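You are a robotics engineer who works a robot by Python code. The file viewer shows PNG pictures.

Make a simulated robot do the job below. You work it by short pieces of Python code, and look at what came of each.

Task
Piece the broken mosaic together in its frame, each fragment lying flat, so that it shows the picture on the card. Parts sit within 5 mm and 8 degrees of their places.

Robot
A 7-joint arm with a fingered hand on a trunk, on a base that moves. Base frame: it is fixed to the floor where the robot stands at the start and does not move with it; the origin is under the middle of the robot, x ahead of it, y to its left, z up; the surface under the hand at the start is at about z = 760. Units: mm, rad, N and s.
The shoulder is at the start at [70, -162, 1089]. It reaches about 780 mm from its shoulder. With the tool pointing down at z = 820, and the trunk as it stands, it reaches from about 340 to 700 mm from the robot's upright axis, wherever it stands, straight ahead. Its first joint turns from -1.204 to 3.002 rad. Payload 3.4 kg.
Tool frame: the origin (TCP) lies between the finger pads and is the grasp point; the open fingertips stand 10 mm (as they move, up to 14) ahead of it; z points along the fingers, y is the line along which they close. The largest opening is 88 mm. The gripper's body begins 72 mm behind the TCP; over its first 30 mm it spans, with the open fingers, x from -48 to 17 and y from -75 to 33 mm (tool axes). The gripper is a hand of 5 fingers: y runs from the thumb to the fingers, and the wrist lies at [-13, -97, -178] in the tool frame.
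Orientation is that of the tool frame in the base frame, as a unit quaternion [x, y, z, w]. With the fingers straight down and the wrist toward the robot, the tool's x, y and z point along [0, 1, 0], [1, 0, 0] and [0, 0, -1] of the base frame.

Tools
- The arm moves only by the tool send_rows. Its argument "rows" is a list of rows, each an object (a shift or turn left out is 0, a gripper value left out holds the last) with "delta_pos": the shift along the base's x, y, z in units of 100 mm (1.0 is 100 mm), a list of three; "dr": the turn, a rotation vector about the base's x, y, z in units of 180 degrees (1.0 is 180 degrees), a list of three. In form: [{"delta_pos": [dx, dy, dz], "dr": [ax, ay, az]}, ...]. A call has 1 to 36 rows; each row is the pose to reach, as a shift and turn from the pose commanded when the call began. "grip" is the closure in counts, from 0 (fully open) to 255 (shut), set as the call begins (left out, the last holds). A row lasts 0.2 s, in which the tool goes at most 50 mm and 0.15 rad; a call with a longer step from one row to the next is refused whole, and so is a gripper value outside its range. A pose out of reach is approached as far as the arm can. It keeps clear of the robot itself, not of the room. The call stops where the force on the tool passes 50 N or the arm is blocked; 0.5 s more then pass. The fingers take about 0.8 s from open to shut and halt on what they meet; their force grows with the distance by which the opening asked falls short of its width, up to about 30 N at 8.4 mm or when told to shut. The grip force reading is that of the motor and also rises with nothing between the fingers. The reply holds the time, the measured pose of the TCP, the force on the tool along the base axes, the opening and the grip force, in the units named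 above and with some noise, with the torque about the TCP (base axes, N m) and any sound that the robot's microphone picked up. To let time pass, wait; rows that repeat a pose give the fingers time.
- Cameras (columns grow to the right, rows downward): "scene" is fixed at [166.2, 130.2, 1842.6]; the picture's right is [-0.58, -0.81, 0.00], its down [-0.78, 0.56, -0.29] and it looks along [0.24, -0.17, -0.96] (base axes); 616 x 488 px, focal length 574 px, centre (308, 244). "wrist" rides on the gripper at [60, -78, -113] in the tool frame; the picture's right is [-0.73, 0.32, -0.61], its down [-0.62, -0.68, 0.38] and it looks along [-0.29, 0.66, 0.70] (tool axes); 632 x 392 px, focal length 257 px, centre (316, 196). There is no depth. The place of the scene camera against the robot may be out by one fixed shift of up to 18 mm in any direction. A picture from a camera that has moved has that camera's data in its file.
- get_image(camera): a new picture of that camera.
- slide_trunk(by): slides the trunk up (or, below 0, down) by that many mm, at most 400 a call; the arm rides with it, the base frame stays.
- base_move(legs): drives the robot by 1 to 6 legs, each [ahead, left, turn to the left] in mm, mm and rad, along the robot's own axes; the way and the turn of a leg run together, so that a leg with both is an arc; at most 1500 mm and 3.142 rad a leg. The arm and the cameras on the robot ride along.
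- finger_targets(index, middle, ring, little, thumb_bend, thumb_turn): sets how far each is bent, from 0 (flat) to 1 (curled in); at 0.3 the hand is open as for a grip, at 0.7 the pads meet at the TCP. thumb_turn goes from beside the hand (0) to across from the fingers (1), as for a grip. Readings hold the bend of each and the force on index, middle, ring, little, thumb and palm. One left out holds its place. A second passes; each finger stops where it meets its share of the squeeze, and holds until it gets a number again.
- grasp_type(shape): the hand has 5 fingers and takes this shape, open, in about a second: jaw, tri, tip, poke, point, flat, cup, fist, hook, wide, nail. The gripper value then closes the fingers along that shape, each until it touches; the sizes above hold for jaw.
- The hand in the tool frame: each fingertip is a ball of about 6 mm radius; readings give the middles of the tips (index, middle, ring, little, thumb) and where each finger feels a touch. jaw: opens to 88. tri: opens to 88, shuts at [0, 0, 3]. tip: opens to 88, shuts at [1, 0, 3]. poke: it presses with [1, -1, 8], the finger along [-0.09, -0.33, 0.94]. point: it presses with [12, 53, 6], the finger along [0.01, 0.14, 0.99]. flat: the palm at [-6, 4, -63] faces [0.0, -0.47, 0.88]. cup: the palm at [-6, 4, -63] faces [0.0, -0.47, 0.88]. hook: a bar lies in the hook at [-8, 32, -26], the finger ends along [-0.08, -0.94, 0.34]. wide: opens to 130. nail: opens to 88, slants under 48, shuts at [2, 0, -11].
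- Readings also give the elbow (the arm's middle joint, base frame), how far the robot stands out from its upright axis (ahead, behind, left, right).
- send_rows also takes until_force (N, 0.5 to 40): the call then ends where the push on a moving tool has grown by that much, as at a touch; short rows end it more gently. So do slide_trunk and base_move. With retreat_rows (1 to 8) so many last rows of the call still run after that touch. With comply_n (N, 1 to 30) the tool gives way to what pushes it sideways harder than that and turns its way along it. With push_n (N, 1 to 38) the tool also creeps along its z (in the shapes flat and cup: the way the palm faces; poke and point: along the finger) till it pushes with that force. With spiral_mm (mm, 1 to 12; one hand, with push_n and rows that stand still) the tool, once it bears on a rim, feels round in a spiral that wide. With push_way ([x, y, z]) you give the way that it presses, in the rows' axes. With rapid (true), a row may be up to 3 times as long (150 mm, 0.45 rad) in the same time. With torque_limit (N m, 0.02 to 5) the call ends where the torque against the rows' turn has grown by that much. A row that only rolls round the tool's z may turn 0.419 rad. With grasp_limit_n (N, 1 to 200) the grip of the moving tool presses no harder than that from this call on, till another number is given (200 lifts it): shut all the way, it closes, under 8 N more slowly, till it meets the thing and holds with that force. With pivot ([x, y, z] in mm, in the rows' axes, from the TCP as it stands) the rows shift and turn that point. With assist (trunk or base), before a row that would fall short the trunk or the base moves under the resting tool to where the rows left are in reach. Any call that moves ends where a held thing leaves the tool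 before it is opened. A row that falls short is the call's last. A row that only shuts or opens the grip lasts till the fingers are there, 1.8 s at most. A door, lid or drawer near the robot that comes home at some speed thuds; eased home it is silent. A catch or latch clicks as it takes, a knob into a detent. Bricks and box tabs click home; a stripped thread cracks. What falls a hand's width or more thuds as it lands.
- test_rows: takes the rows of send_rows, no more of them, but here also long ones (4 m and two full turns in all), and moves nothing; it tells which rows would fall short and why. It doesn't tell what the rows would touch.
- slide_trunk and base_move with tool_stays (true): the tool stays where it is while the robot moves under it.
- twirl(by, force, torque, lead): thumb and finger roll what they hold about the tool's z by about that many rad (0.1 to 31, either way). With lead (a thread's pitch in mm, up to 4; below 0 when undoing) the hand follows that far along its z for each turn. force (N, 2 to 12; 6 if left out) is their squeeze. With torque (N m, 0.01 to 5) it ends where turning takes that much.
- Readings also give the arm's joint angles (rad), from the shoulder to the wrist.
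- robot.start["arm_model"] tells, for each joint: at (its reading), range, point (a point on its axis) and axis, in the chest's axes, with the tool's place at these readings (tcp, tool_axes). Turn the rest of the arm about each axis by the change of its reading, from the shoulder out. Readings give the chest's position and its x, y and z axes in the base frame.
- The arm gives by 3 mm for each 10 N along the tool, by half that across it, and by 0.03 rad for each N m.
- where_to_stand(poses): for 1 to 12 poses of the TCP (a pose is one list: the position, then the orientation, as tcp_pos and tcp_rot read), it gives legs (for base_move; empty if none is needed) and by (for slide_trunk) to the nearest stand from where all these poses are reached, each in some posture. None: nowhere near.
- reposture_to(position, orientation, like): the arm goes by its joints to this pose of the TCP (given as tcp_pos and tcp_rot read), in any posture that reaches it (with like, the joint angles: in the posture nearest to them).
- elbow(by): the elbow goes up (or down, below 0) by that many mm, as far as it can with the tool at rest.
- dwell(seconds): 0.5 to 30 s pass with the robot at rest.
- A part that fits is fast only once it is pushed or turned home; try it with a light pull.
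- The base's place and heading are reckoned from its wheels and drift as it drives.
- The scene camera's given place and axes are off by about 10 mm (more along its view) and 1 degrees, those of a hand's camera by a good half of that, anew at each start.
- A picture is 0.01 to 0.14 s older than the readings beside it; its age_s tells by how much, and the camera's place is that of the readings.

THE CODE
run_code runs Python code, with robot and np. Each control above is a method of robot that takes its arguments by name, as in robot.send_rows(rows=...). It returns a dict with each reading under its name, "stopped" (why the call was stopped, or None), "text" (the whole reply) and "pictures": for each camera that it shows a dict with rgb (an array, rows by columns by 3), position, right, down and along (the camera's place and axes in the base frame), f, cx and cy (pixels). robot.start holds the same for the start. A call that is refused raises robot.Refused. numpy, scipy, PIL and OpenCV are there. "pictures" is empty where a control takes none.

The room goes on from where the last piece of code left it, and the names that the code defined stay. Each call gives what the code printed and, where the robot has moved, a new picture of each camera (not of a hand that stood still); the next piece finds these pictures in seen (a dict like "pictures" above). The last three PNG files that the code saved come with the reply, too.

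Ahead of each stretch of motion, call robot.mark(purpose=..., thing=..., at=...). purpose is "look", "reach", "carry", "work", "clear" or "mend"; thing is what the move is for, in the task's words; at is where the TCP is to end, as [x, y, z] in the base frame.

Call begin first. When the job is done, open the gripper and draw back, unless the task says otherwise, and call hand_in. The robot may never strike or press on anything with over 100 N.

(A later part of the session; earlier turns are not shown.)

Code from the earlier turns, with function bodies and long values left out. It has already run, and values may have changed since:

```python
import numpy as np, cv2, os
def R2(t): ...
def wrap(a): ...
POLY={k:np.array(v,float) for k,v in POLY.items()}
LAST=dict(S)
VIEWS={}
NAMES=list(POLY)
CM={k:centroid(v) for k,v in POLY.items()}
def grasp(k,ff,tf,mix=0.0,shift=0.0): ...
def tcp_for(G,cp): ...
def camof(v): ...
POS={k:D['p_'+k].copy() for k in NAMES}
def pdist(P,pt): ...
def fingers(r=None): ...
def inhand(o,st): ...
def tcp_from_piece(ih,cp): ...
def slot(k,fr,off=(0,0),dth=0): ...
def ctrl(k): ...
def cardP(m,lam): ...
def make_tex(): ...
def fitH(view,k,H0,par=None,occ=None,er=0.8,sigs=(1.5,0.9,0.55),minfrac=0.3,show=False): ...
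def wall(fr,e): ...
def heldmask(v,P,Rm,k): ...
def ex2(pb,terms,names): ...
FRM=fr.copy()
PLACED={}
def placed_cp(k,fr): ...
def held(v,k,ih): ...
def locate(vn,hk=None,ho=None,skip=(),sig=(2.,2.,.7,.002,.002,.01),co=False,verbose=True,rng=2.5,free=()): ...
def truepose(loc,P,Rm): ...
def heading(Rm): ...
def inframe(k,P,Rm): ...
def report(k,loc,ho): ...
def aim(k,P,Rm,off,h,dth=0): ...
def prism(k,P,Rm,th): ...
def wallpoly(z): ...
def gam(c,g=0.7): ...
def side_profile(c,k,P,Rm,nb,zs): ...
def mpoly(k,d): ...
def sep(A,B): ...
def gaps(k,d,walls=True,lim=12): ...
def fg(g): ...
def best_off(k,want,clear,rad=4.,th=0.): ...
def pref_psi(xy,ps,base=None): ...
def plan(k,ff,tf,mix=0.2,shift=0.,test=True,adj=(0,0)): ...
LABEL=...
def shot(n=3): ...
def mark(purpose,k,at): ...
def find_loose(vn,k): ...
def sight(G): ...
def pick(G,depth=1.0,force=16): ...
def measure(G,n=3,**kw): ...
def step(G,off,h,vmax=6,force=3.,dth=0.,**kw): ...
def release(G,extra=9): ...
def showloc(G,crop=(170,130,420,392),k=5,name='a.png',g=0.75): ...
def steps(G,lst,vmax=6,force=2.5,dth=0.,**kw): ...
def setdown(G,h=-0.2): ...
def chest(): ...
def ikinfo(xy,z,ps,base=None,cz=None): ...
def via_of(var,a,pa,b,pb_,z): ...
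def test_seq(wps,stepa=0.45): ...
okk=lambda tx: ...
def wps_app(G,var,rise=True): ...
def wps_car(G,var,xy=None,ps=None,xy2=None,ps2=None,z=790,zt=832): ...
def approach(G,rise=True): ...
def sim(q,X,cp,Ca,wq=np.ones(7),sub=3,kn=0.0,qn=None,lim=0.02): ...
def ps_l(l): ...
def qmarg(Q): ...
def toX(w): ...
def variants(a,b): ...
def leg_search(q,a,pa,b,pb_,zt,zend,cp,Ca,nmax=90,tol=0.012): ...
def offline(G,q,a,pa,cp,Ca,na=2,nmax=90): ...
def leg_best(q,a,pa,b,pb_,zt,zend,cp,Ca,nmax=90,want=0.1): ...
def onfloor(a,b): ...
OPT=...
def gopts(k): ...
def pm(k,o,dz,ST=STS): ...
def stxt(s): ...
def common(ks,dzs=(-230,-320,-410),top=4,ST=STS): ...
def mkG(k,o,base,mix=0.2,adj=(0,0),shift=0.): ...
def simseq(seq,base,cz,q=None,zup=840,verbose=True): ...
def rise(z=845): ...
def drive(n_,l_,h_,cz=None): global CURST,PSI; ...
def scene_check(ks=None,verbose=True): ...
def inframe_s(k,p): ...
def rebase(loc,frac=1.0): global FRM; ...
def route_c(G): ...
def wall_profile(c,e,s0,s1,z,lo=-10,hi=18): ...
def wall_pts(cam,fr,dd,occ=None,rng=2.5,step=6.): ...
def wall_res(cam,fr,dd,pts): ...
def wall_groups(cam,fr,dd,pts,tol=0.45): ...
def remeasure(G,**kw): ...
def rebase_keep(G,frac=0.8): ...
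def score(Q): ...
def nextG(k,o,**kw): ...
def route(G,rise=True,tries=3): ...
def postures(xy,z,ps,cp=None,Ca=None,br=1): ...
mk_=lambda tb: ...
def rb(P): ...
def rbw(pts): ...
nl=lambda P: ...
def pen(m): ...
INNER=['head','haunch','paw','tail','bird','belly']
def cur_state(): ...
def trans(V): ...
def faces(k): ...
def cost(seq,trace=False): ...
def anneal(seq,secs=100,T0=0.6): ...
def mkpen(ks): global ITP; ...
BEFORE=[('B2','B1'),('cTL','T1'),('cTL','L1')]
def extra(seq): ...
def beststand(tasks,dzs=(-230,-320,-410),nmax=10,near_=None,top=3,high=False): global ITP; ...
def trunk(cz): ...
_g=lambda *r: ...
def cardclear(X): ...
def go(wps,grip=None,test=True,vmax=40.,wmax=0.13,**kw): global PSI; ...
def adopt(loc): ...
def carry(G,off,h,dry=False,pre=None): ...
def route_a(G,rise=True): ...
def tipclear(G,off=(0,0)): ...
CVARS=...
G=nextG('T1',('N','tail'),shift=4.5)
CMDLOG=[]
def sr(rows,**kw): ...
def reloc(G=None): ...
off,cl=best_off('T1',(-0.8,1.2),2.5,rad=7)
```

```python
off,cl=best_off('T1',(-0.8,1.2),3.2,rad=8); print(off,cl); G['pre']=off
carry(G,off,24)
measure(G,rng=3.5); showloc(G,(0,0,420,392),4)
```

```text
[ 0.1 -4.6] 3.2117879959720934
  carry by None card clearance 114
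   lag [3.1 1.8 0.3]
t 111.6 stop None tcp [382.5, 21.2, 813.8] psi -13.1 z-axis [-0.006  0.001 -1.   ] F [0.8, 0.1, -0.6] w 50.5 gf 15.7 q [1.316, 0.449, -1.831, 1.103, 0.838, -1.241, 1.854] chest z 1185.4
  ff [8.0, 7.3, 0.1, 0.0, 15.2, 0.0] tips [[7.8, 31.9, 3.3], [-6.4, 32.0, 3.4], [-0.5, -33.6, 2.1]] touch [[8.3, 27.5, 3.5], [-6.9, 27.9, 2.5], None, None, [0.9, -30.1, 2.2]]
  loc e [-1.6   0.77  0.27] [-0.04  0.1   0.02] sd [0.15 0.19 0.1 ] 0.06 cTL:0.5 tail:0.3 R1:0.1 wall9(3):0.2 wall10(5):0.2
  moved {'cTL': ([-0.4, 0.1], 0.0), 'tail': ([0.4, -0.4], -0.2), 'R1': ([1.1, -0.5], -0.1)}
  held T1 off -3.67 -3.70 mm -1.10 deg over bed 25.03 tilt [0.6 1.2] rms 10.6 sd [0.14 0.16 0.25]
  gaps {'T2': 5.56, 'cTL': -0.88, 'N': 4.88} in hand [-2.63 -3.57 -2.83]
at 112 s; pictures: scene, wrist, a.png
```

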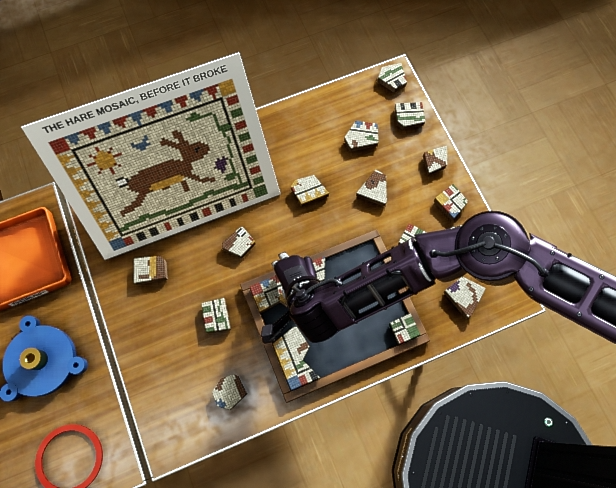

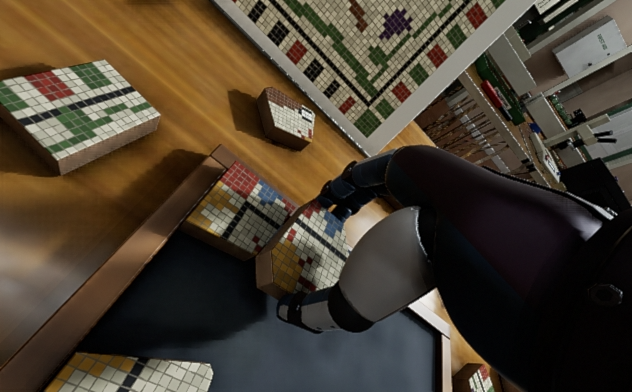

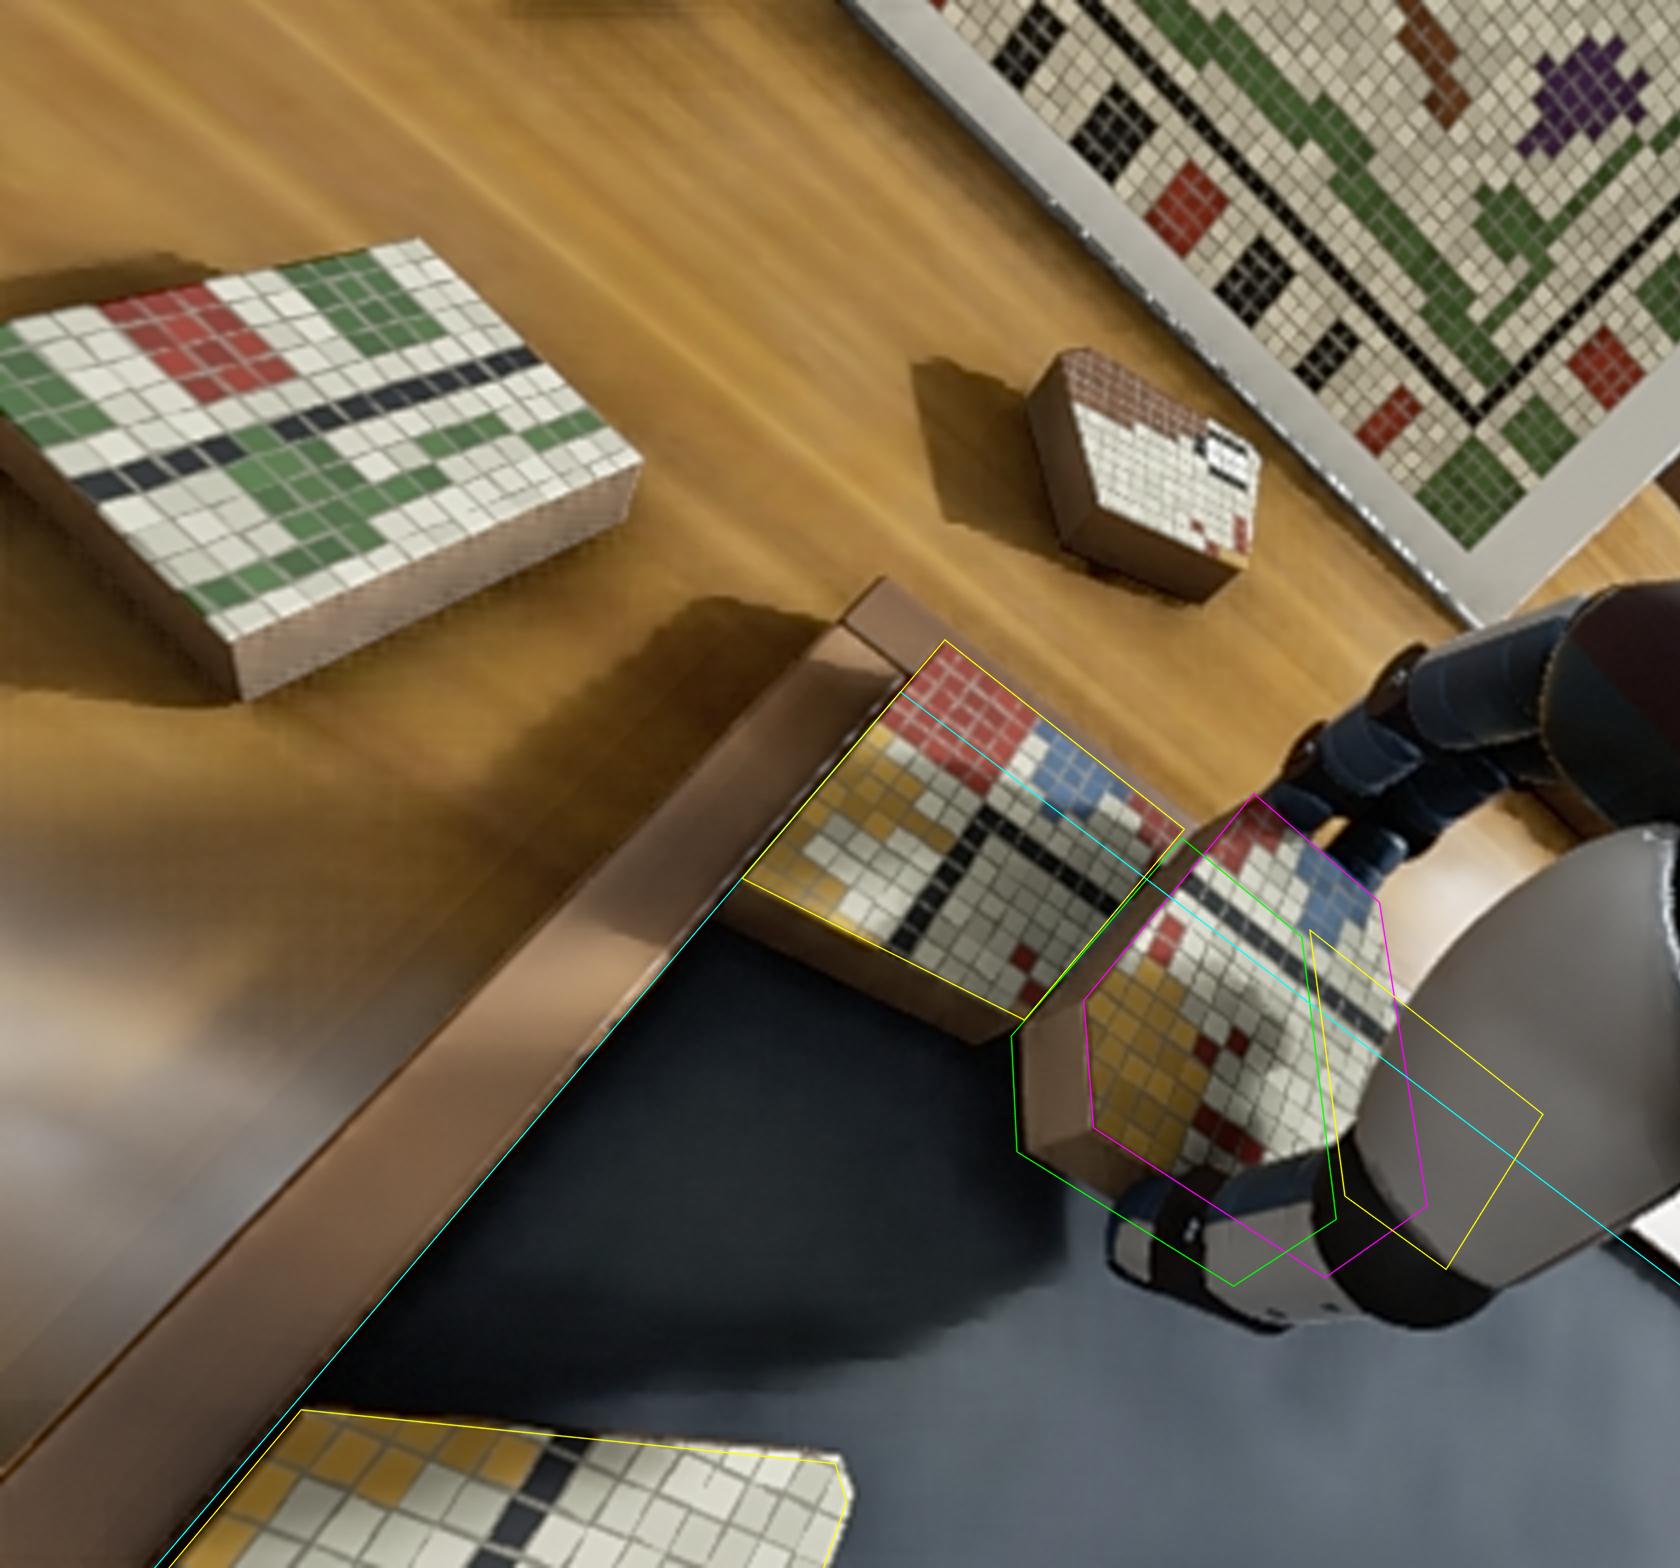

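```python
def tips_now(G,d=None):
    """clearance of the real fingertips to the laid fragments if the held one had offset d"""
    d=G['d'] if d is None else np.r_[d[:2],0]; t,Rr=G['ih']; out={}
    for nm,i in (('index',0),('middle',1),('thumb',4)):
        m=(Rr.T@(np.array(LAST['fingertips'][i])-t))[:2]@R2(d[2]).T+CM[G['k']]+d[:2]
        out[nm]=min((round(float(pdist(mpoly(j,dj),m))-6,1),j) for j,dj in PLACED.items() if j!=G['k'])
    print('  tips',out)
tips_now(G,np.array([-0.5,-3.6])); print(fg(gaps('T1',(-0.5,-3.6,0))))
steps(G,[((-0.2,-3.6),23.5),((-0.2,-3.6),4.0)],vmax=4)
measure(G,rng=3.5); tips_now(G)
```

```text
tips {'index': (4.6, 'cTL'), 'middle': (0.5, 'T2'), 'thumb': (28.5, 'cTL')}
{'T2': 3.21, 'cTL': 2.49, 'N': 5.15}
   lag [-1.  -0.5 -1.6]
t 113.7 stop None tcp [380.9, 17.4, 791.2] psi -12.2 z-axis [-0.002 -0.007 -1.   ] F [0.4, 0.5, -1.1] w 50.8 gf 16.2 q [1.271, 0.44, -1.836, 1.066, 0.803, -1.196, 1.857] chest z 1185.4
  loc e [-0.57  0.26  0.48] [0.11 0.04 0.28] sd [0.23 0.2  0.19] 0.13 cTL:0.4 tail:0.4 R1:0.4
  moved {'cTL': ([-0.3, 0.1], 0.2), 'tail': ([0.7, -0.1], 0.2), 'R1': ([1.0, -0.4], 0.1)}
  held T1 off 0.36 -3.77 mm -0.80 deg over bed 2.82 tilt [-0.1  0.7] rms 10.8 sd [0.14 0.16 0.26]
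  gaps {'T2': 2.26, 'cTL': 3.16, 'N': 5.06} in hand [-2.27 -4.   -3.02]
  tips {'index': (5.1, 'cTL'), 'middle': (-2.1, 'T2'), 'thumb': (28.4, 'cTL')}
at 114 s; pictures: scene, wrist
```

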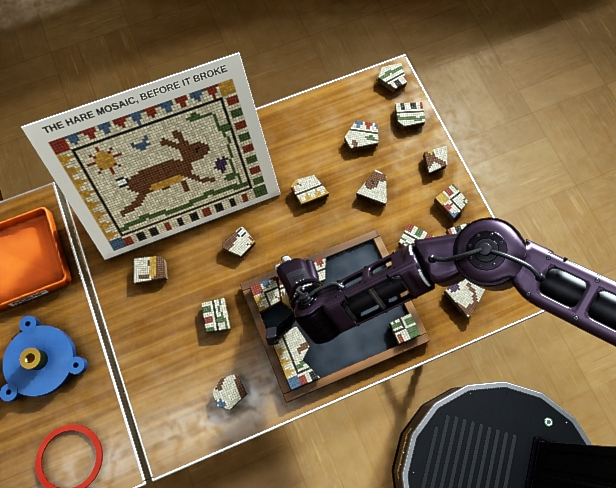

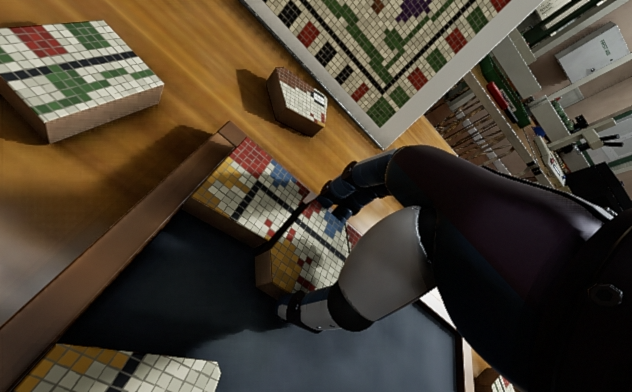

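```python
steps(G,[((-1.8,-3.0),2.8),((-1.3,1.4),2.5)],vmax=3)
measure(G,rng=3.5); tips_now(G)
```

```text
lag [-0.8  0.1  1.1]
t 114.8 stop None tcp [385.5, 18.1, 792.0] psi -11.4 z-axis [ 0.006  0.005 -1.   ] F [0.9, -0.1, -0.6] w 50.8 gf 16.0 q [1.267, 0.445, -1.834, 1.059, 0.792, -1.171, 1.85] chest z 1185.4
  loc e [-1.34  0.04 -0.98] [0.04 0.15 0.36] sd [0.23 0.19 0.19] 0.13 cTL:0.3 tail:0.4 R1:0.2
  moved {'cTL': ([-0.2, 0.1], 0.2), 'tail': ([0.6, -0.0], 0.1), 'R1': ([0.9, -0.5], 0.1)}
  held T1 off -0.68 -0.01 mm 0.13 deg over bed 2.03 tilt [0.6 0.4] rms 10.3 sd [0.14 0.15 0.25]
  gaps {'T2': 1.47, 'cTL': 1.6, 'N': 1.54} in hand [-2.39 -3.92 -2.93]
  tips {'index': (3.8, 'cTL'), 'middle': (-0.5, 'T2'), 'thumb': (25.7, 'cTL')}
at 115 s; pictures: scene, wrist
```

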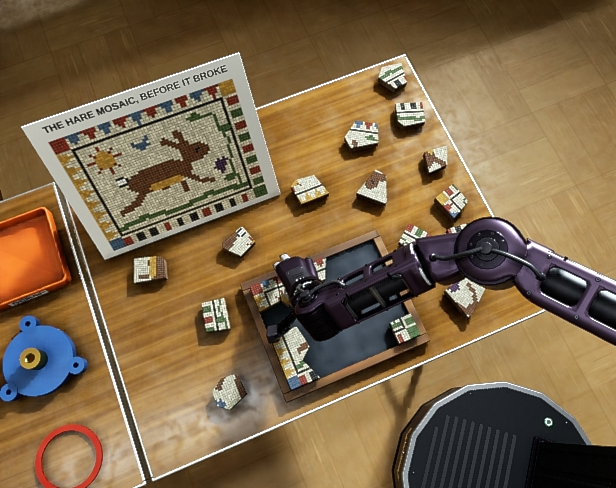

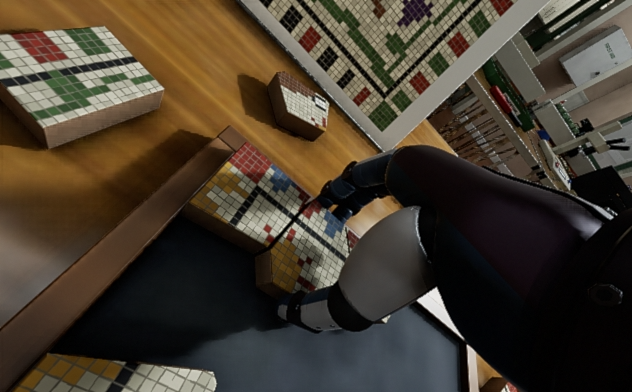

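```python
adopt(G['loc'])
steps(G,[((-1.2,1.4),1.8),((-1.2,1.4),0.3)],force=2.); G['h']=0; release(G); adopt(G['loc'])
G=nextG('R2',('paw','E')); tipclear(G,(1,-0.8))
if route(G): approach(G)
```

```text
lag [-0.4  0.9  0.2]
t 116.1 stop stopped in row 2: the force on the tool changed by as much as was asked; the commanded pose now lies on the row's line, as far along as the tool got tcp [386.6, 19.2, 790.5] psi -11.3 z-axis [-0.002 -0.001 -1.   ] F [-0.7, 1.5, -0.3] w 51.0 gf 16.3 q [1.262, 0.431, -1.829, 1.03, 0.805, -1.164, 1.827] chest z 1185.5
t 117.5 stop None tcp [388.4, 18.8, 788.9] psi -11.3 z-axis [ 0.001 -0.002 -1.   ] F [-0.5, 0.3, 0.2] w 68.4 gf 0.1 q [1.26, 0.428, -1.829, 1.021, 0.803, -1.162, 1.826] chest z 1185.5
  ff [0.0, 0.8, 0.0, 0.0, 0.0, 0.0] tips [[7.4, 40.4, 3.0], [-8.6, 39.9, 2.0], [0.1, -40.4, 1.5]] touch [None, [-9.2, 41.1, 10.5], None, None, None]
  loc e [-2.19  0.09 -0.64] [0.03 0.09 0.13] sd [0.23 0.19 0.19] 0.13 cTL:0.2 tail:0.3 R1:0.1
  moved {'cTL': ([-0.1, 0.0], 0.2), 'tail': ([0.4, -0.2], -0.0), 'R1': ([0.3, -0.1], -0.0)}
  held T1 off -1.41 1.27 mm 0.38 deg over bed -0.05 tilt [0.  0.3] rms 9.0 sd [0.14 0.15 0.25]
  gaps {'T2': 1.32, 'cTL': 0.51, 'N': 0.21}
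R2 ('paw', 'E') w 49.3 off 0.0 mg 12.3 pick [ 326. -229.] 104 place [ 251. -113.] 67 clear [(31.3, 'B2'), (45.1, 'cTR')]
  tips to laid fragments {'index': (22.0, 'cBR'), 'middle': (34.8, 'cBR'), 'thumb': (14.8, 'cBR')}
   direct: every row is in reach
   lag [-2.1 -1.2  0.1]
t 121.3 stop None tcp [324.3, -230.6, 806.1] psi 103.8 z-axis [-0.005 -0.005 -1.   ] F [-0.2, 0.0, -0.2] w 68.4 gf 0.0 q [1.152, 1.281, -1.763, 1.347, 2.395, -0.81, -1.599] chest z 1185.5
  seen R2 [ 328.9 -230.5  779.1] -64.4 deg expected [ 326.6 -230.3] -64.5 rms 13.1 con 65.7
at 121 s; pictures: scene, wrist
```

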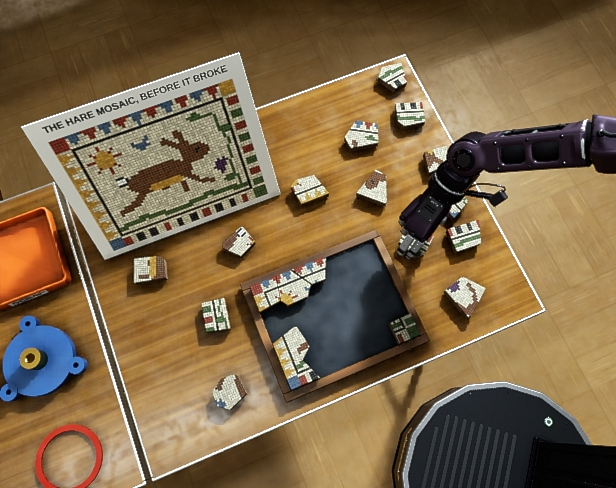

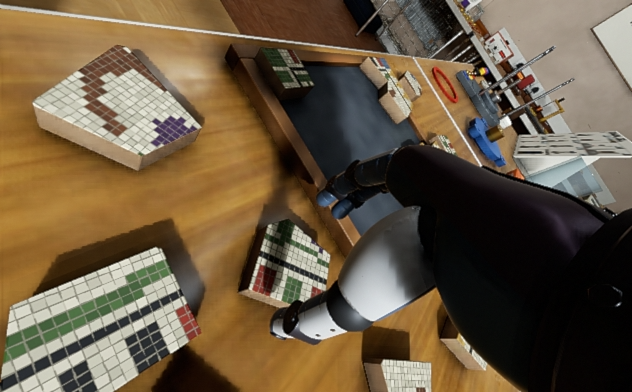

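```python
import inspect
pick(G)
off,cl=best_off('R2',(1,-0.8),2.5); print(off,cl, tipclear(G,off))
carry(G,off,24)
measure(G)
showloc(G,(0,0,420,392),3)
```

```text
lag [-0.3 -0.2  1.6]
t 123.0 stop None tcp [328.3, -229.8, 779.7] psi 103.8 z-axis [ 0.006 -0.003 -1.   ] F [0.0, -0.4, 0.2] w 58.9 gf 0.1 q [1.066, 1.22, -1.733, 1.248, 2.457, -0.792, -1.696] chest z 1185.5
t 124.2 stop None tcp [328.6, -230.1, 779.9] psi 103.8 z-axis [ 0.006 -0.003 -1.   ] F [-0.6, -0.5, -0.2] w 43.2 gf 16.2 q [1.066, 1.222, -1.733, 1.248, 2.457, -0.792, -1.695] chest z 1185.5
t 124.9 stop None tcp [328.4, -229.8, 779.8] psi 103.7 z-axis [ 0.006 -0.001 -1.   ] F [0.4, 0.7, 0.3] w 40.0 gf 16.7 q [1.066, 1.22, -1.733, 1.248, 2.457, -0.792, -1.696] chest z 1185.5
  ff [8.4, 7.5, 0.0, 0.0, 15.4, 0.0] tips [[6.6, 28.4, 3.1], [-6.5, 28.2, 3.3], [-1.0, -27.7, 3.6]] touch [[7.7, 24.5, 3.8], [-7.4, 23.9, 3.1], None, None, [0.9, -25.3, 2.8]]
  in hand [ 1.21 -0.57 -0.71] tilt [-0.6  0.2] turned -0.7 rms 13.3 con 61.0
  tips to laid fragments {'index': (24.6, 'cBR'), 'middle': (37.1, 'cBR'), 'thumb': (16.5, 'cBR')}
[-1.1  1.1] 2.5491727261987904 None
  carry by None card clearance 159
   lag [1.  3.3 1.4]
t 127.6 stop None tcp [254.2, -109.7, 816.6] psi 67.3 z-axis [-0.004  0.003 -1.   ] F [-0.4, 1.0, -0.4] w 40.1 gf 15.8 q [1.201, 1.222, -1.833, 1.955, 0.737, -0.49, 0.682] chest z 1183.8
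  ff [8.4, 6.8, 0.1, 0.1, 15.1, 0.1] tips [[6.6, 28.4, 3.1], [-8.1, 27.1, 3.4], [-1.0, -27.7, 3.6]] touch [[8.1, 25.3, 2.8], [-7.2, 22.8, 3.8], None, None, [1.2, -26.0, 3.2]]
  loc e [-2.83 -1.54 -0.49] [-0.06 -0.17 -0.15] sd [0.13 0.11 0.14] 0.05 L2:0.4 cBL:0.2 cBR:0.8 wall0(21):0.4 wall1(16):0.3 wall10(5):0.6
  moved {'L2': ([-0.1, 0.1], 0.1), 'cBL': ([-0.1, -0.0], -0.0), 'cBR': ([-0.2, 0.1], -0.1)}
  held R2 off -2.41 -1.11 mm -0.47 deg over bed 24.54 tilt [-0.5 -0.3] rms 9.2 sd [0.11 0.07 0.16]
  gaps {'cBR': 0.17, 'E': 3.63} in hand [ 1.28 -0.57 -0.33]
at 128 s; pictures: scene, wrist, a.png
```

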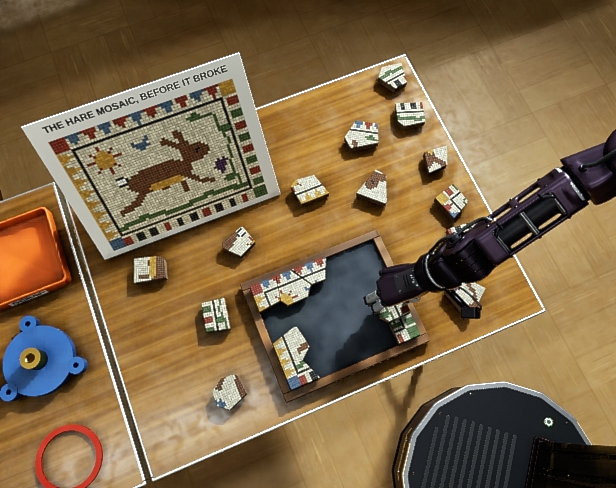

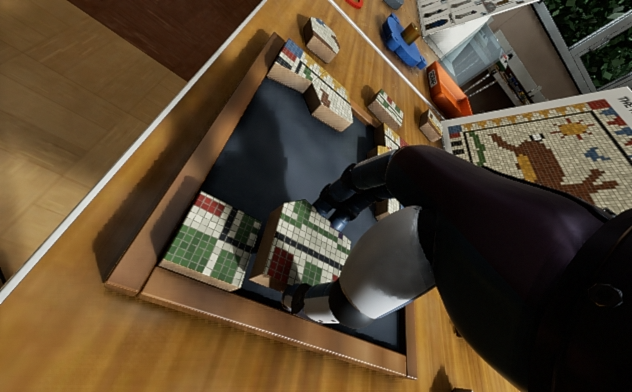

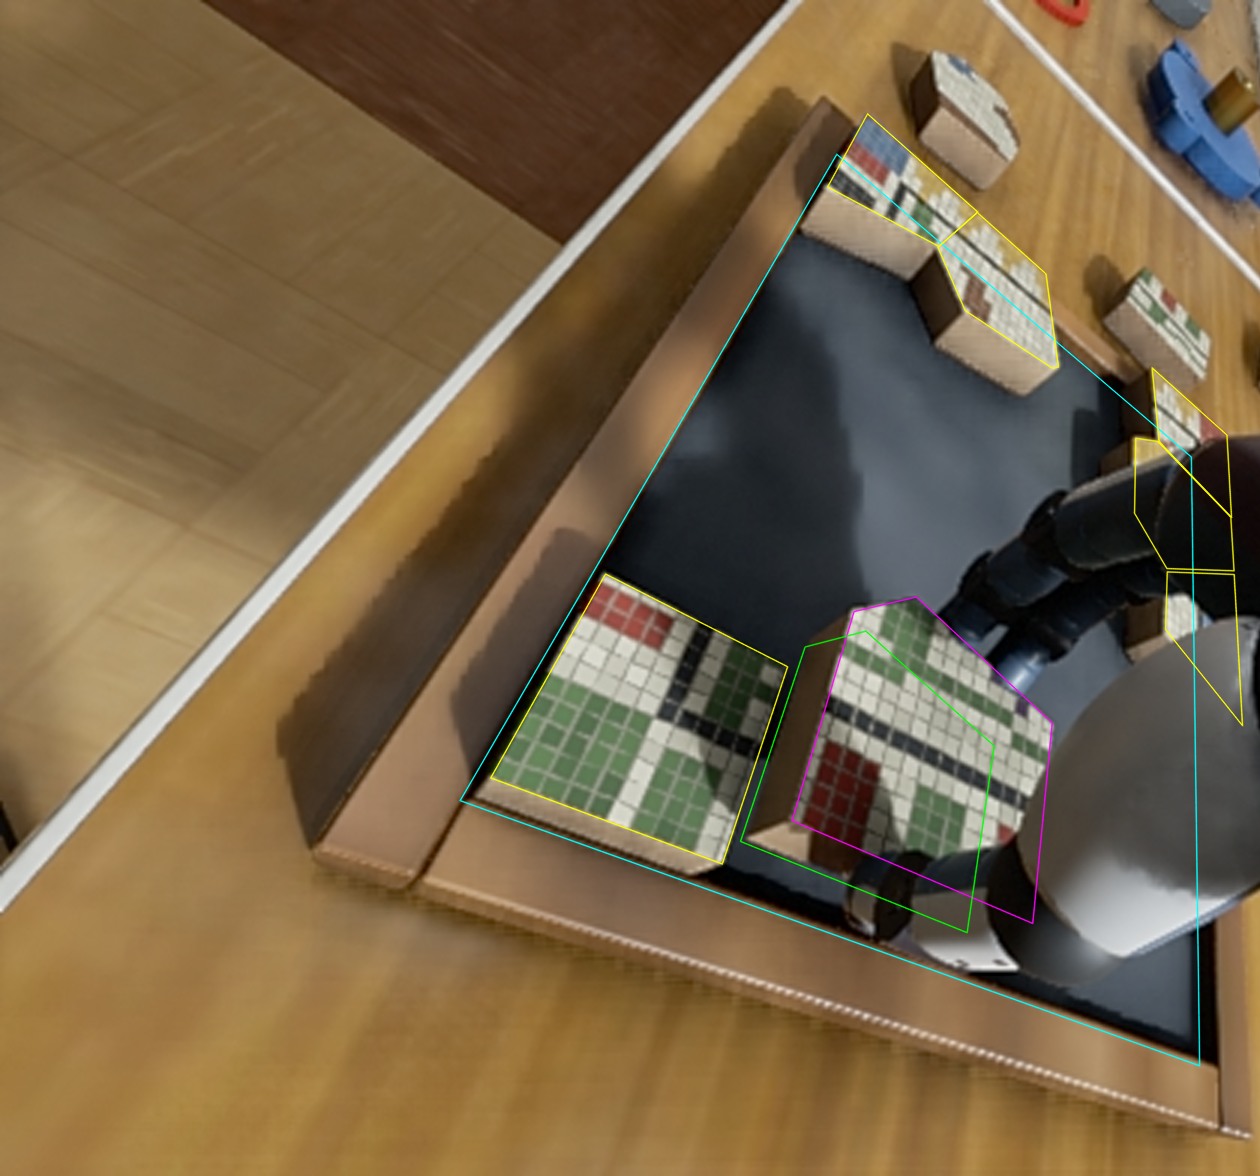

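```python
steps(G,[((-1.2,1.9),22),((-1.2,1.6),3)],vmax=6)
measure(G)
```

```text
lag [ 0.7 -1.4 -2.4]
t 129.1 stop None tcp [257.3, -112.8, 792.7] psi 67.6 z-axis [ 0.004 -0.001 -1.   ] F [0.5, 0.8, -1.2] w 39.7 gf 15.9 q [1.136, 1.19, -1.826, 1.888, 0.681, -0.442, 0.7] chest z 1183.8
  loc e [-2.74 -0.95 -0.12] [-0.08 -0.13 -0.01] sd [0.11 0.12 0.12] 0.05 L2:0.3 cBL:0.3 cBR:0.5 wall0(21):0.4 wall1(9):0.3 wall10(5):0.7
  moved {'L2': ([-0.1, 0.1], 0.0), 'cBL': ([-0.1, -0.0], 0.1), 'cBR': ([-0.2, -0.0], -0.1)}
  held R2 off -0.58 2.77 mm 0.93 deg over bed 1.07 tilt [-0.8 -0.7] rms 9.5 sd [0.11 0.07 0.16]
  gaps {'cBR': 4.1, 'E': 1.62} in hand [ 1.03 -0.54 -0.4 ]
at 129 s; pictures: scene, wrist
```

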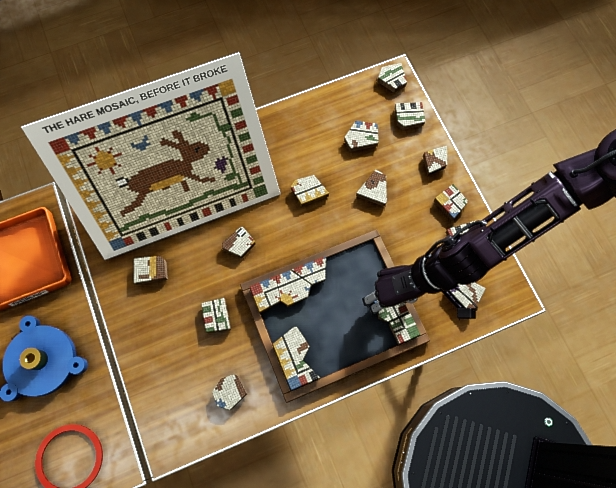

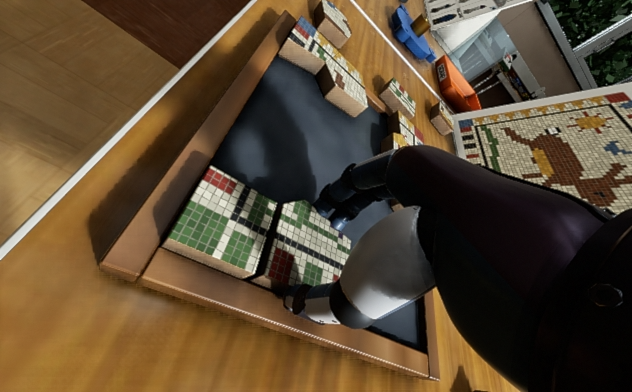

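```python
steps(G,[((1.0,-1.6),1.2)],vmax=3)
measure(G)
```

```text
lag [ 0.2 -1.2  0.6]
t 129.8 stop None tcp [252.9, -114.7, 793.4] psi 66.8 z-axis [ 0.004 -0.001 -1.   ] F [0.0, 0.1, -1.0] w 39.6 gf 15.8 q [1.115, 1.197, -1.805, 1.909, 0.644, -0.461, 0.742] chest z 1183.8
  loc e [-2.2   0.03 -0.32] [ 0.   -0.09 -0.11] sd [0.12 0.12 0.13] 0.05 L2:0.3 cBL:0.7 cBR:0.5 wall0(21):0.4 wall1(9):0.2 wall10(4):0.5
  moved {'L2': ([-0.0, 0.1], 0.1), 'cBL': ([-0.1, -0.1], 0.2), 'cBR': ([-0.3, 0.0], -0.1)}
  held R2 off 1.04 -0.86 mm -0.03 deg over bed 1.56 tilt [-0.7 -0.9] rms 9.1 sd [0.11 0.07 0.16]
  gaps {'cBR': 0.54, 'E': 0.39} in hand [ 1.07 -0.5  -0.39]
at 130 s; pictures: scene, wrist
```

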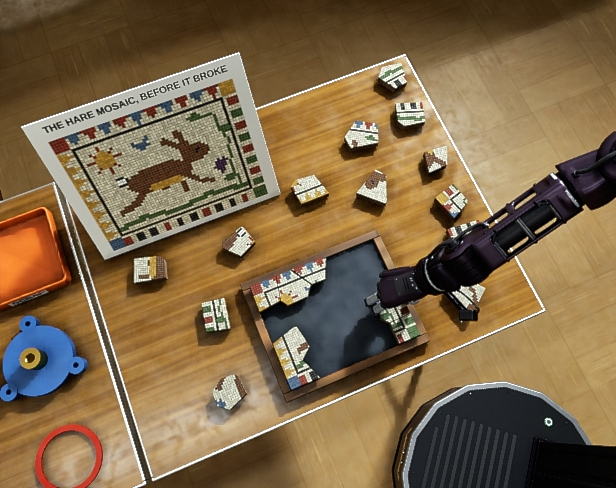

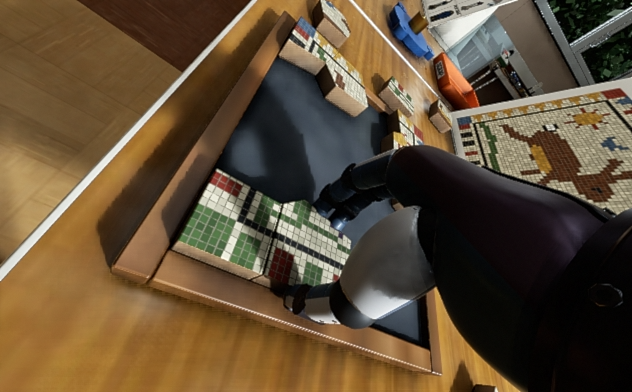

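```python
steps(G,[((1.1,-1.1),0)],force=2.); G['h']=0; release(G)
print(CVARS)
print({k:np.round(v,2) for k,v in POS.items() if k not in PLACED}); print(FRM, LAST['robot x, y, heading'])
```

```text
lag [0.7 0.8 0.3]
t 130.9 stop stopped in row 1: the force on the tool changed by as much as was asked; the commanded pose now lies on the row's line, as far along as the tool got tcp [253.3, -113.9, 792.1] psi 66.7 z-axis [-0.005  0.003 -1.   ] F [-0.2, 0.9, -0.8] w 39.5 gf 15.8 q [1.117, 1.196, -1.808, 1.904, 0.658, -0.454, 0.733] chest z 1183.8
t 132.2 stop None tcp [253.2, -114.0, 792.6] psi 66.8 z-axis [-0.005  0.003 -1.   ] F [-0.3, -0.1, -0.6] w 58.8 gf 0.0 q [1.119, 1.196, -1.81, 1.906, 0.661, -0.456, 0.733] chest z 1183.8
  ff [0.0, 0.0, 0.0, 0.1, 0.0, 0.0] tips [[7.9, 34.7, 2.8], [-7.3, 34.9, 2.6], [-0.3, -36.4, 2.3]] touch None
  loc e [-2.91 -0.65 -0.12] [-0.03  0.04 -0.16] sd [0.12 0.14 0.2 ] 0.05 L2:0.2 cBL:0.3 cBR:0.2 wall0(21):0.3 wall1(8):0.2
  moved {'L2': ([-0.1, 0.1], 0.1), 'cBL': ([-0.1, 0.0], 0.1), 'cBR': ([-0.2, 0.0], -0.1)}
  held R2 off 1.12 -1.37 mm -0.18 deg over bed -0.21 tilt [0.1 0. ] rms 10.0 sd [0.09 0.06 0.13]
  gaps {'cBR': -0.04, 'E': 0.24}
[None, (0, 0.5, -50, -35), (0, 0.5, -80, -50), (0, 0.5, -30, -100), (0, 0.5, -40, -140), (0, 0.35, -50, -35), (0, 0.65, -50, -35), (40, 0.5, 0, 0), (40, 0.5, -50, -35), (40, 0.5, -30, -100), (0, 0.7, -40, -140), (0, 0.3, -40, -140), (0, 0.3, 0, 0), (0, 0.7, 0, 0), (90, 0.5, -50, -35), (90, 0.5, 0, 0)]
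{'T3': array([ 566.78, -278.54,   -2.33]), 'cTR': array([ 351.66, -338.97,   -6.21]), 'L1': array([ 529.38, -120.45,   -6.49]), 'tail': array([515.05,  50.64,  -4.51]), 'bird': array([288.63, 212.48,  -6.47]), 'head': array([ 459.58, -231.37,    2.15]), 'R1': array([419.46, 160.37,  -5.09]), 'haunch': array([ 439.24, -369.13,    5.92]), 'belly': array([564.18, 218.26,  -3.68]), 'paw': array([ 190.11, -242.24,   -5.97]), 'B1': array([ 642.91, -413.38,   -1.63]), 'B2': array([ 280.51, -314.81,   -5.01]), 'B3': array([ 550.68, -387.89,   -5.26])}
[302.30200289 -21.9827009   -1.7761807  125.98015807 101.43082482
  14.         778.17558286] [-234.1, -196.9, 0.671]
at 132 s; pictures: scene, wrist
```

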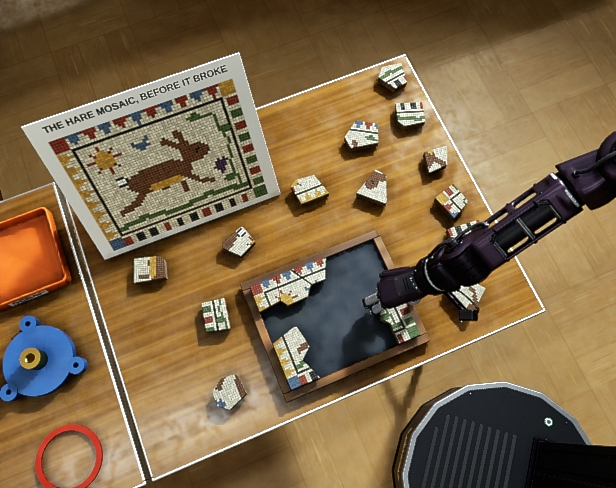

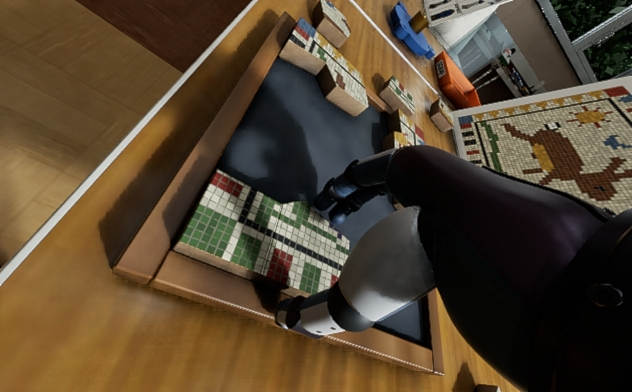

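```python
import PIL.Image as I, PIL.ImageDraw as D
S=4; im=I.new('RGB',(270*S,220*S),'white'); dr=D.Draw(im)
tp=lambda p:((p[0]+135)*S,(110-p[1])*S)
for k in NAMES:
    P=mpoly(k,PLACED.get(k,np.zeros(3)))
    dr.polygon([tp(p) for p in P],fill=(200,220,200) if k in PLACED else (240,240,240),outline='black'); dr.text(tp(CM[k]),k,fill='red')
im.save('a.png')
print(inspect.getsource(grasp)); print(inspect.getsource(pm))
for k in NAMES:
    if k not in PLACED: print(k,LABEL[k],np.round(np.linalg.norm(np.roll(POLY[k],-1,0)-POLY[k],axis=1)))
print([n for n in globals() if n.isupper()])
```

```text
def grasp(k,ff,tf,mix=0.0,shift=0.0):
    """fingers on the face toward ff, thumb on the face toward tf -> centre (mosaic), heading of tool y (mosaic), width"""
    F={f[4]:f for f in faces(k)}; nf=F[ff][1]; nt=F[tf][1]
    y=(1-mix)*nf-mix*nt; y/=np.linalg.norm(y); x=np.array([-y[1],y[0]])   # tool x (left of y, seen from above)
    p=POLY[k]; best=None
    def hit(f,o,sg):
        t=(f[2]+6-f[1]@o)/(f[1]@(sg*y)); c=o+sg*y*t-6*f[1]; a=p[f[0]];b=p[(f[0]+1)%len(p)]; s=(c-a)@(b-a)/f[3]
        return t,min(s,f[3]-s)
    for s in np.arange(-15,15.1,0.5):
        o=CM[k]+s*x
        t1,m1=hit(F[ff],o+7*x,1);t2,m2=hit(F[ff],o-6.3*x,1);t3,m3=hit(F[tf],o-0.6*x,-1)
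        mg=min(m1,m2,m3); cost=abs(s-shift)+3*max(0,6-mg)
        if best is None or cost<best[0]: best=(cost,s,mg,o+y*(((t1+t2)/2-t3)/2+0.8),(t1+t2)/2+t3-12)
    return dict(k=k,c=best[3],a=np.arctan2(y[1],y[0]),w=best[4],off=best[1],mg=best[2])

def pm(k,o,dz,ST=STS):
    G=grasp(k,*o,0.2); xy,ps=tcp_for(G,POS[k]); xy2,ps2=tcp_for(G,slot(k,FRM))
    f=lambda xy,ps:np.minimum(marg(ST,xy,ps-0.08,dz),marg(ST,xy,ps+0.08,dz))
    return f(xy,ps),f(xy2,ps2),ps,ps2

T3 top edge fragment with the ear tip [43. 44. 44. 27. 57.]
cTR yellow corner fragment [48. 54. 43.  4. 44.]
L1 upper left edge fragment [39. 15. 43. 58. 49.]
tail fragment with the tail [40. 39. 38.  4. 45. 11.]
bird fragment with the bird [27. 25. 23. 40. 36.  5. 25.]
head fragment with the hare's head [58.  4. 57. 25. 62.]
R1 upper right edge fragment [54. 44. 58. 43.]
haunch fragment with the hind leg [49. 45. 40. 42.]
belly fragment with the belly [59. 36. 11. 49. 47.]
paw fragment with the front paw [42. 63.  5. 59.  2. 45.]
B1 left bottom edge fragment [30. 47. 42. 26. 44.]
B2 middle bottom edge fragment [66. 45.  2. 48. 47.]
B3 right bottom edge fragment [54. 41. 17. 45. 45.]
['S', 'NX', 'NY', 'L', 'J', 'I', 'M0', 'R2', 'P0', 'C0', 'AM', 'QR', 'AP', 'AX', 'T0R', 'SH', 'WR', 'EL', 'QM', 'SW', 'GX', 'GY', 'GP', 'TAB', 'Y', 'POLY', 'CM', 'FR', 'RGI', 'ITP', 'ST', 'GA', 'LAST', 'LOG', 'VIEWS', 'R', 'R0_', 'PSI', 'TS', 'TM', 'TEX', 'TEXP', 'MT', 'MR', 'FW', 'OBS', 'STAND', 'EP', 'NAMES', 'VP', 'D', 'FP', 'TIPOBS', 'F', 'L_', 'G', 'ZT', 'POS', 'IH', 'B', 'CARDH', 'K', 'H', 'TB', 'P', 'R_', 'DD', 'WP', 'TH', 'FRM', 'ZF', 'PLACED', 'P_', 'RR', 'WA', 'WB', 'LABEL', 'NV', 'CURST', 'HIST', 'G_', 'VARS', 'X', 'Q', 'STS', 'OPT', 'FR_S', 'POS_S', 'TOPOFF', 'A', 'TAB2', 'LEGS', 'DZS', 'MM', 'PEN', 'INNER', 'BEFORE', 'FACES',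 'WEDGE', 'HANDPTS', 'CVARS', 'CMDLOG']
at 132 s; pictures: a.png
```

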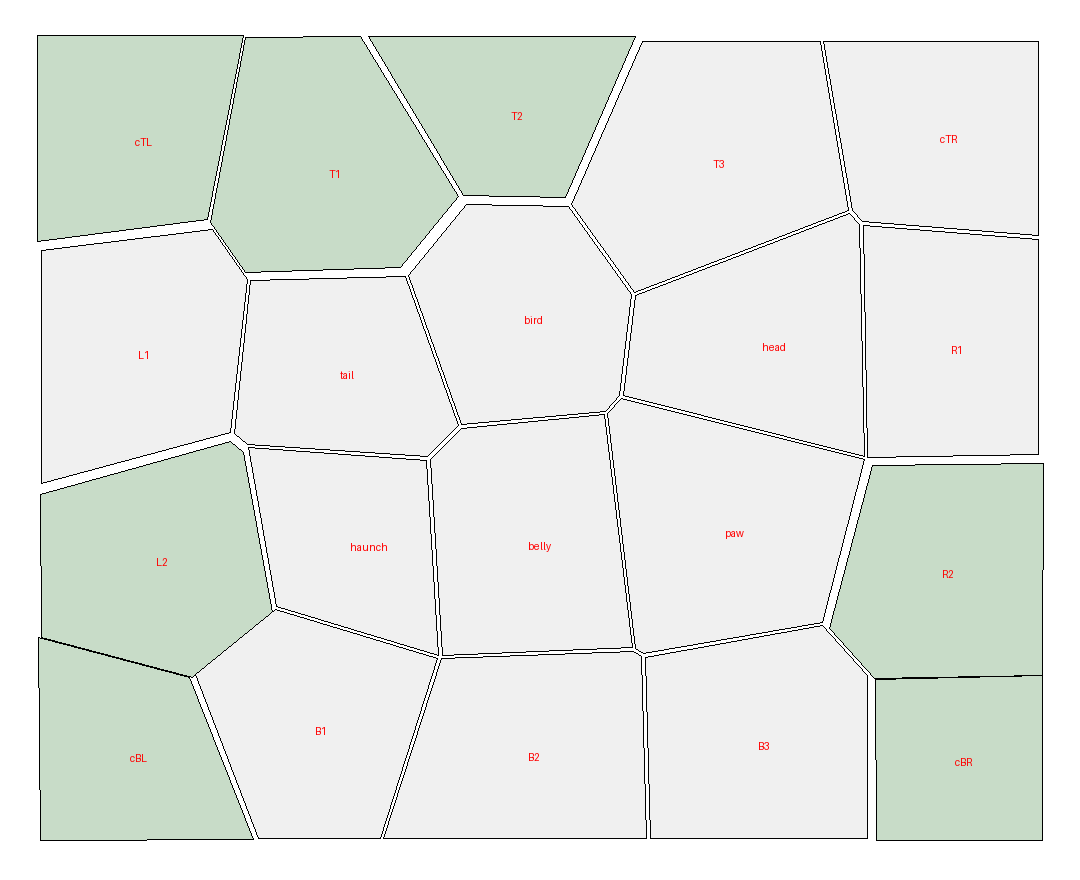

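```python
b=np.array([LAST['robot x, y, heading']])
print(OPT)
print(INNER, BEFORE)
for k in NAMES:
    if k in PLACED: continue
    for o in OPT[k]:
        try:
            s=''
            for dz in (-230,-320,-410):
                a=pm(k,o,dz,b); s+=' | %d: %.2f %.2f'%(dz,a[0][0],a[1][0])
            print(k,o,s,'psi %.0f %.0f'%(np.degrees(wrap(a[2])),np.degrees(wrap(a[3]))))
        except Exception as e: print(k,o,e)
```

```text
{'cTL': [('W', 'T1'), ('L1', 'N')], 'T1': [('tail', 'N')], 'T2': [('bird', 'N')], 'T3': [('head', 'N'), ('bird', 'cTR')], 'cTR': [('T3', 'E'), ('R1', 'N')], 'L1': [('W', 'tail'), ('L2', 'cTL')], 'R1': [('head', 'E'), ('R2', 'cTR')], 'L2': [('W', 'haunch')], 'R2': [('paw', 'E')], 'B1': [('haunch', 'S')], 'B2': [('belly', 'S')], 'B3': [('paw', 'S')], 'tail': [('haunch', 'T1')], 'bird': [('tail', 'T3'), ('belly', 'T2')], 'head': [('bird', 'R1')], 'haunch': [('L2', 'belly'), ('B1', 'tail')], 'belly': [('haunch', 'paw'), ('B2', 'bird')], 'paw': [('belly', 'R2'), ('B3', 'head')]}
['head', 'haunch', 'paw', 'tail', 'bird', 'belly'] [('B2', 'B1'), ('cTL', 'T1'), ('cTL', 'L1')]
T3 ('head', 'N')  | -230: -1.74 -0.65 | -320: -1.85 -0.51 | -410: -2.07 -0.58 psi 153 -175
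T3 ('bird', 'cTR')  | -230: -0.78 0.29 | -320: -0.91 0.39 | -410: -1.16 0.20 psi 77 109
cTR ('T3', 'E')  | -230: -0.51 0.46 | -320: -0.37 0.59 | -410: -0.31 0.62 psi -168 86
cTR ('R1', 'N')  | -230: -0.30 -0.41 | -320: -0.18 -0.33 | -410: -0.09 -0.31 psi -89 165
L1 ('W', 'tail')  | -230: -1.54 0.59 | -320: -1.66 0.58 | -410: -1.89 0.26 psi 167 77
L1 ('L2', 'cTL')  | -230: -0.84 -0.72 | -320: -0.97 -0.84 | -410: -1.22 -1.09 psi -88 -178
tail ('haunch', 'T1')  | -230: -0.18 -0.49 | -320: -0.33 -0.37 | -410: -0.60 -0.61 psi 9 165
bird ('tail', 'T3')  | -230: -1.31 0.45 | -320: -1.43 0.53 | -410: -1.67 0.37 psi -168 101
bird ('belly', 'T2')  | -230: -1.28 -0.55 | -320: -1.41 -0.41 | -410: -1.64 -0.48 psi -97 172
head ('bird', 'R1')  | -230: -0.15 0.55 | -320: -0.02 0.70 | -410: 0.06 0.83 psi -62 73
R1 ('head', 'E')  | -230: -1.80 0.50 | -320: -1.92 0.66 | -410: -2.13 0.79 psi -111 79
R1 ('R2', 'cTR')  | -230: -0.53 -0.22 | -320: -0.67 -0.09 | -410: -0.93 -0.07 psi -22 168
haunch ('L2', 'belly')  | -230: -0.71 0.60 | -320: -0.68 0.74 | -410: -0.93 0.76 psi 168 87
haunch ('B1', 'tail')  | -230: -0.53 -0.11 | -320: -0.38 -0.02 | -410: -0.45 -0.18 psi -125 154
belly ('haunch', 'paw')  | -230: -1.00 0.62 | -320: -1.00 0.72 | -410: -1.00 0.84 psi -27 82
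belly ('B2', 'bird')  | -230: -1.00 -0.23 | -320: -1.00 -0.11 | -410: -1.00 -0.15 psi 62 171
paw ('belly', 'R2')  | -230: -0.16 0.51 | -320: -0.01 0.59 | -410: 0.07 0.73 psi -160 81
paw ('B3', 'head')  | -230: -0.29 -0.17 | -320: -0.24 -0.05 | -410: -0.20 -0.01 psi -67 173
B1 ('haunch', 'S')  | -230: -0.67 -0.23 | -320: -0.81 -0.12 | -410: -1.06 -0.03 psi -17 -25
B2 ('belly', 'S')  | -230: -0.24 -0.13 | -320: -0.10 -0.06 | -410: -0.02 0.00 psi 165 -10
B3 ('paw', 'S')  | -230: -1.66 -0.09 | -320: -1.78 -0.06 | -410: -2.00 -0.02 psi 157 -4
at 132 s; pictures: none, as the robot has not moved
```

```python
ALLO={k:OPT[k]+[o[::-1] for o in OPT[k]] for k in OPT}
for k in NAMES:
    if k in PLACED: continue
    for o in [o[::-1] for o in OPT[k]]:
            s=''
            for dz in (-230,-320,-410):
                a=pm(k,o,dz,b); s+=' | %d: %.2f %.2f'%(dz,a[0][0],a[1][0])
            print(k,o,s,'psi %.0f %.0f'%(np.degrees(wrap(a[2])),np.degrees(wrap(a[3]))))
```

```text
T3 ('N', 'head')  | -230: -0.04 0.13 | -320: -0.19 0.20 | -410: -0.47 0.27 psi -39 -8
T3 ('cTR', 'bird')  | -230: -1.18 -0.47 | -320: -1.31 -0.32 | -410: -1.54 -0.22 psi -119 -87
cTR ('E', 'T3')  | -230: 0.45 -0.48 | -320: 0.52 -0.33 | -410: 0.54 -0.23 psi 6 -100
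cTR ('N', 'R1')  | -230: 0.20 0.08 | -320: 0.29 0.15 | -410: 0.33 0.22 psi 93 -13
L1 ('tail', 'W')  | -230: 0.20 -0.69 | -320: 0.07 -0.75 | -410: -0.22 -1.00 psi -16 -107
L1 ('cTL', 'L2')  | -230: -0.59 0.09 | -320: -0.72 0.20 | -410: -0.98 0.30 psi 87 -3
tail ('T1', 'haunch')  | -230: -2.06 -0.00 | -320: -2.17 0.09 | -410: -2.38 0.18 psi -168 -11
bird ('T3', 'tail')  | -230: 0.27 -0.41 | -320: 0.20 -0.27 | -410: -0.10 -0.16 psi 21 -69
bird ('T2', 'belly')  | -230: 0.28 0.01 | -320: 0.12 0.10 | -410: -0.17 0.18 psi 79 -12
head ('R1', 'bird')  | -230: -0.45 -0.50 | -320: -0.55 -0.35 | -410: -0.81 -0.25 psi 122 -102
R1 ('E', 'head')  | -230: -0.24 -0.44 | -320: -0.39 -0.29 | -410: -0.66 -0.20 psi 68 -102
R1 ('cTR', 'R2')  | -230: -1.56 -0.01 | -320: -1.68 0.03 | -410: -1.90 0.09 psi 155 -15
haunch ('belly', 'L2')  | -230: 0.48 -0.59 | -320: 0.39 -0.45 | -410: 0.55 -0.36 psi -16 -97
haunch ('tail', 'B1')  | -230: 0.31 -0.13 | -320: 0.26 -0.03 | -410: -0.04 0.06 psi 63 -18
belly ('paw', 'haunch')  | -230: -1.00 -0.51 | -320: -1.00 -0.36 | -410: -1.00 -0.27 psi 155 -96
belly ('bird', 'B2')  | -230: -1.00 -0.03 | -320: -1.00 0.03 | -410: -1.00 0.10 psi -116 -7
paw ('R2', 'belly')  | -230: -0.09 -0.46 | -320: -0.08 -0.31 | -410: 0.03 -0.22 psi 8 -112
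paw ('head', 'B3')  | -230: 0.25 -0.14 | -320: 0.32 -0.07 | -410: 0.46 -0.01 psi 98 -21
B1 ('S', 'haunch')  | -230: -2.60 -0.09 | -320: -2.70 0.01 | -410: -2.90 -0.07 psi 174 165
B2 ('S', 'belly')  | -230: 0.12 -0.02 | -320: 0.16 0.10 | -410: 0.15 0.14 psi -16 169
B3 ('S', 'paw')  | -230: 0.20 0.03 | -320: 0.06 0.16 | -410: -0.23 0.22 psi -29 170
at 132 s; pictures: none, as the robot has not moved
```

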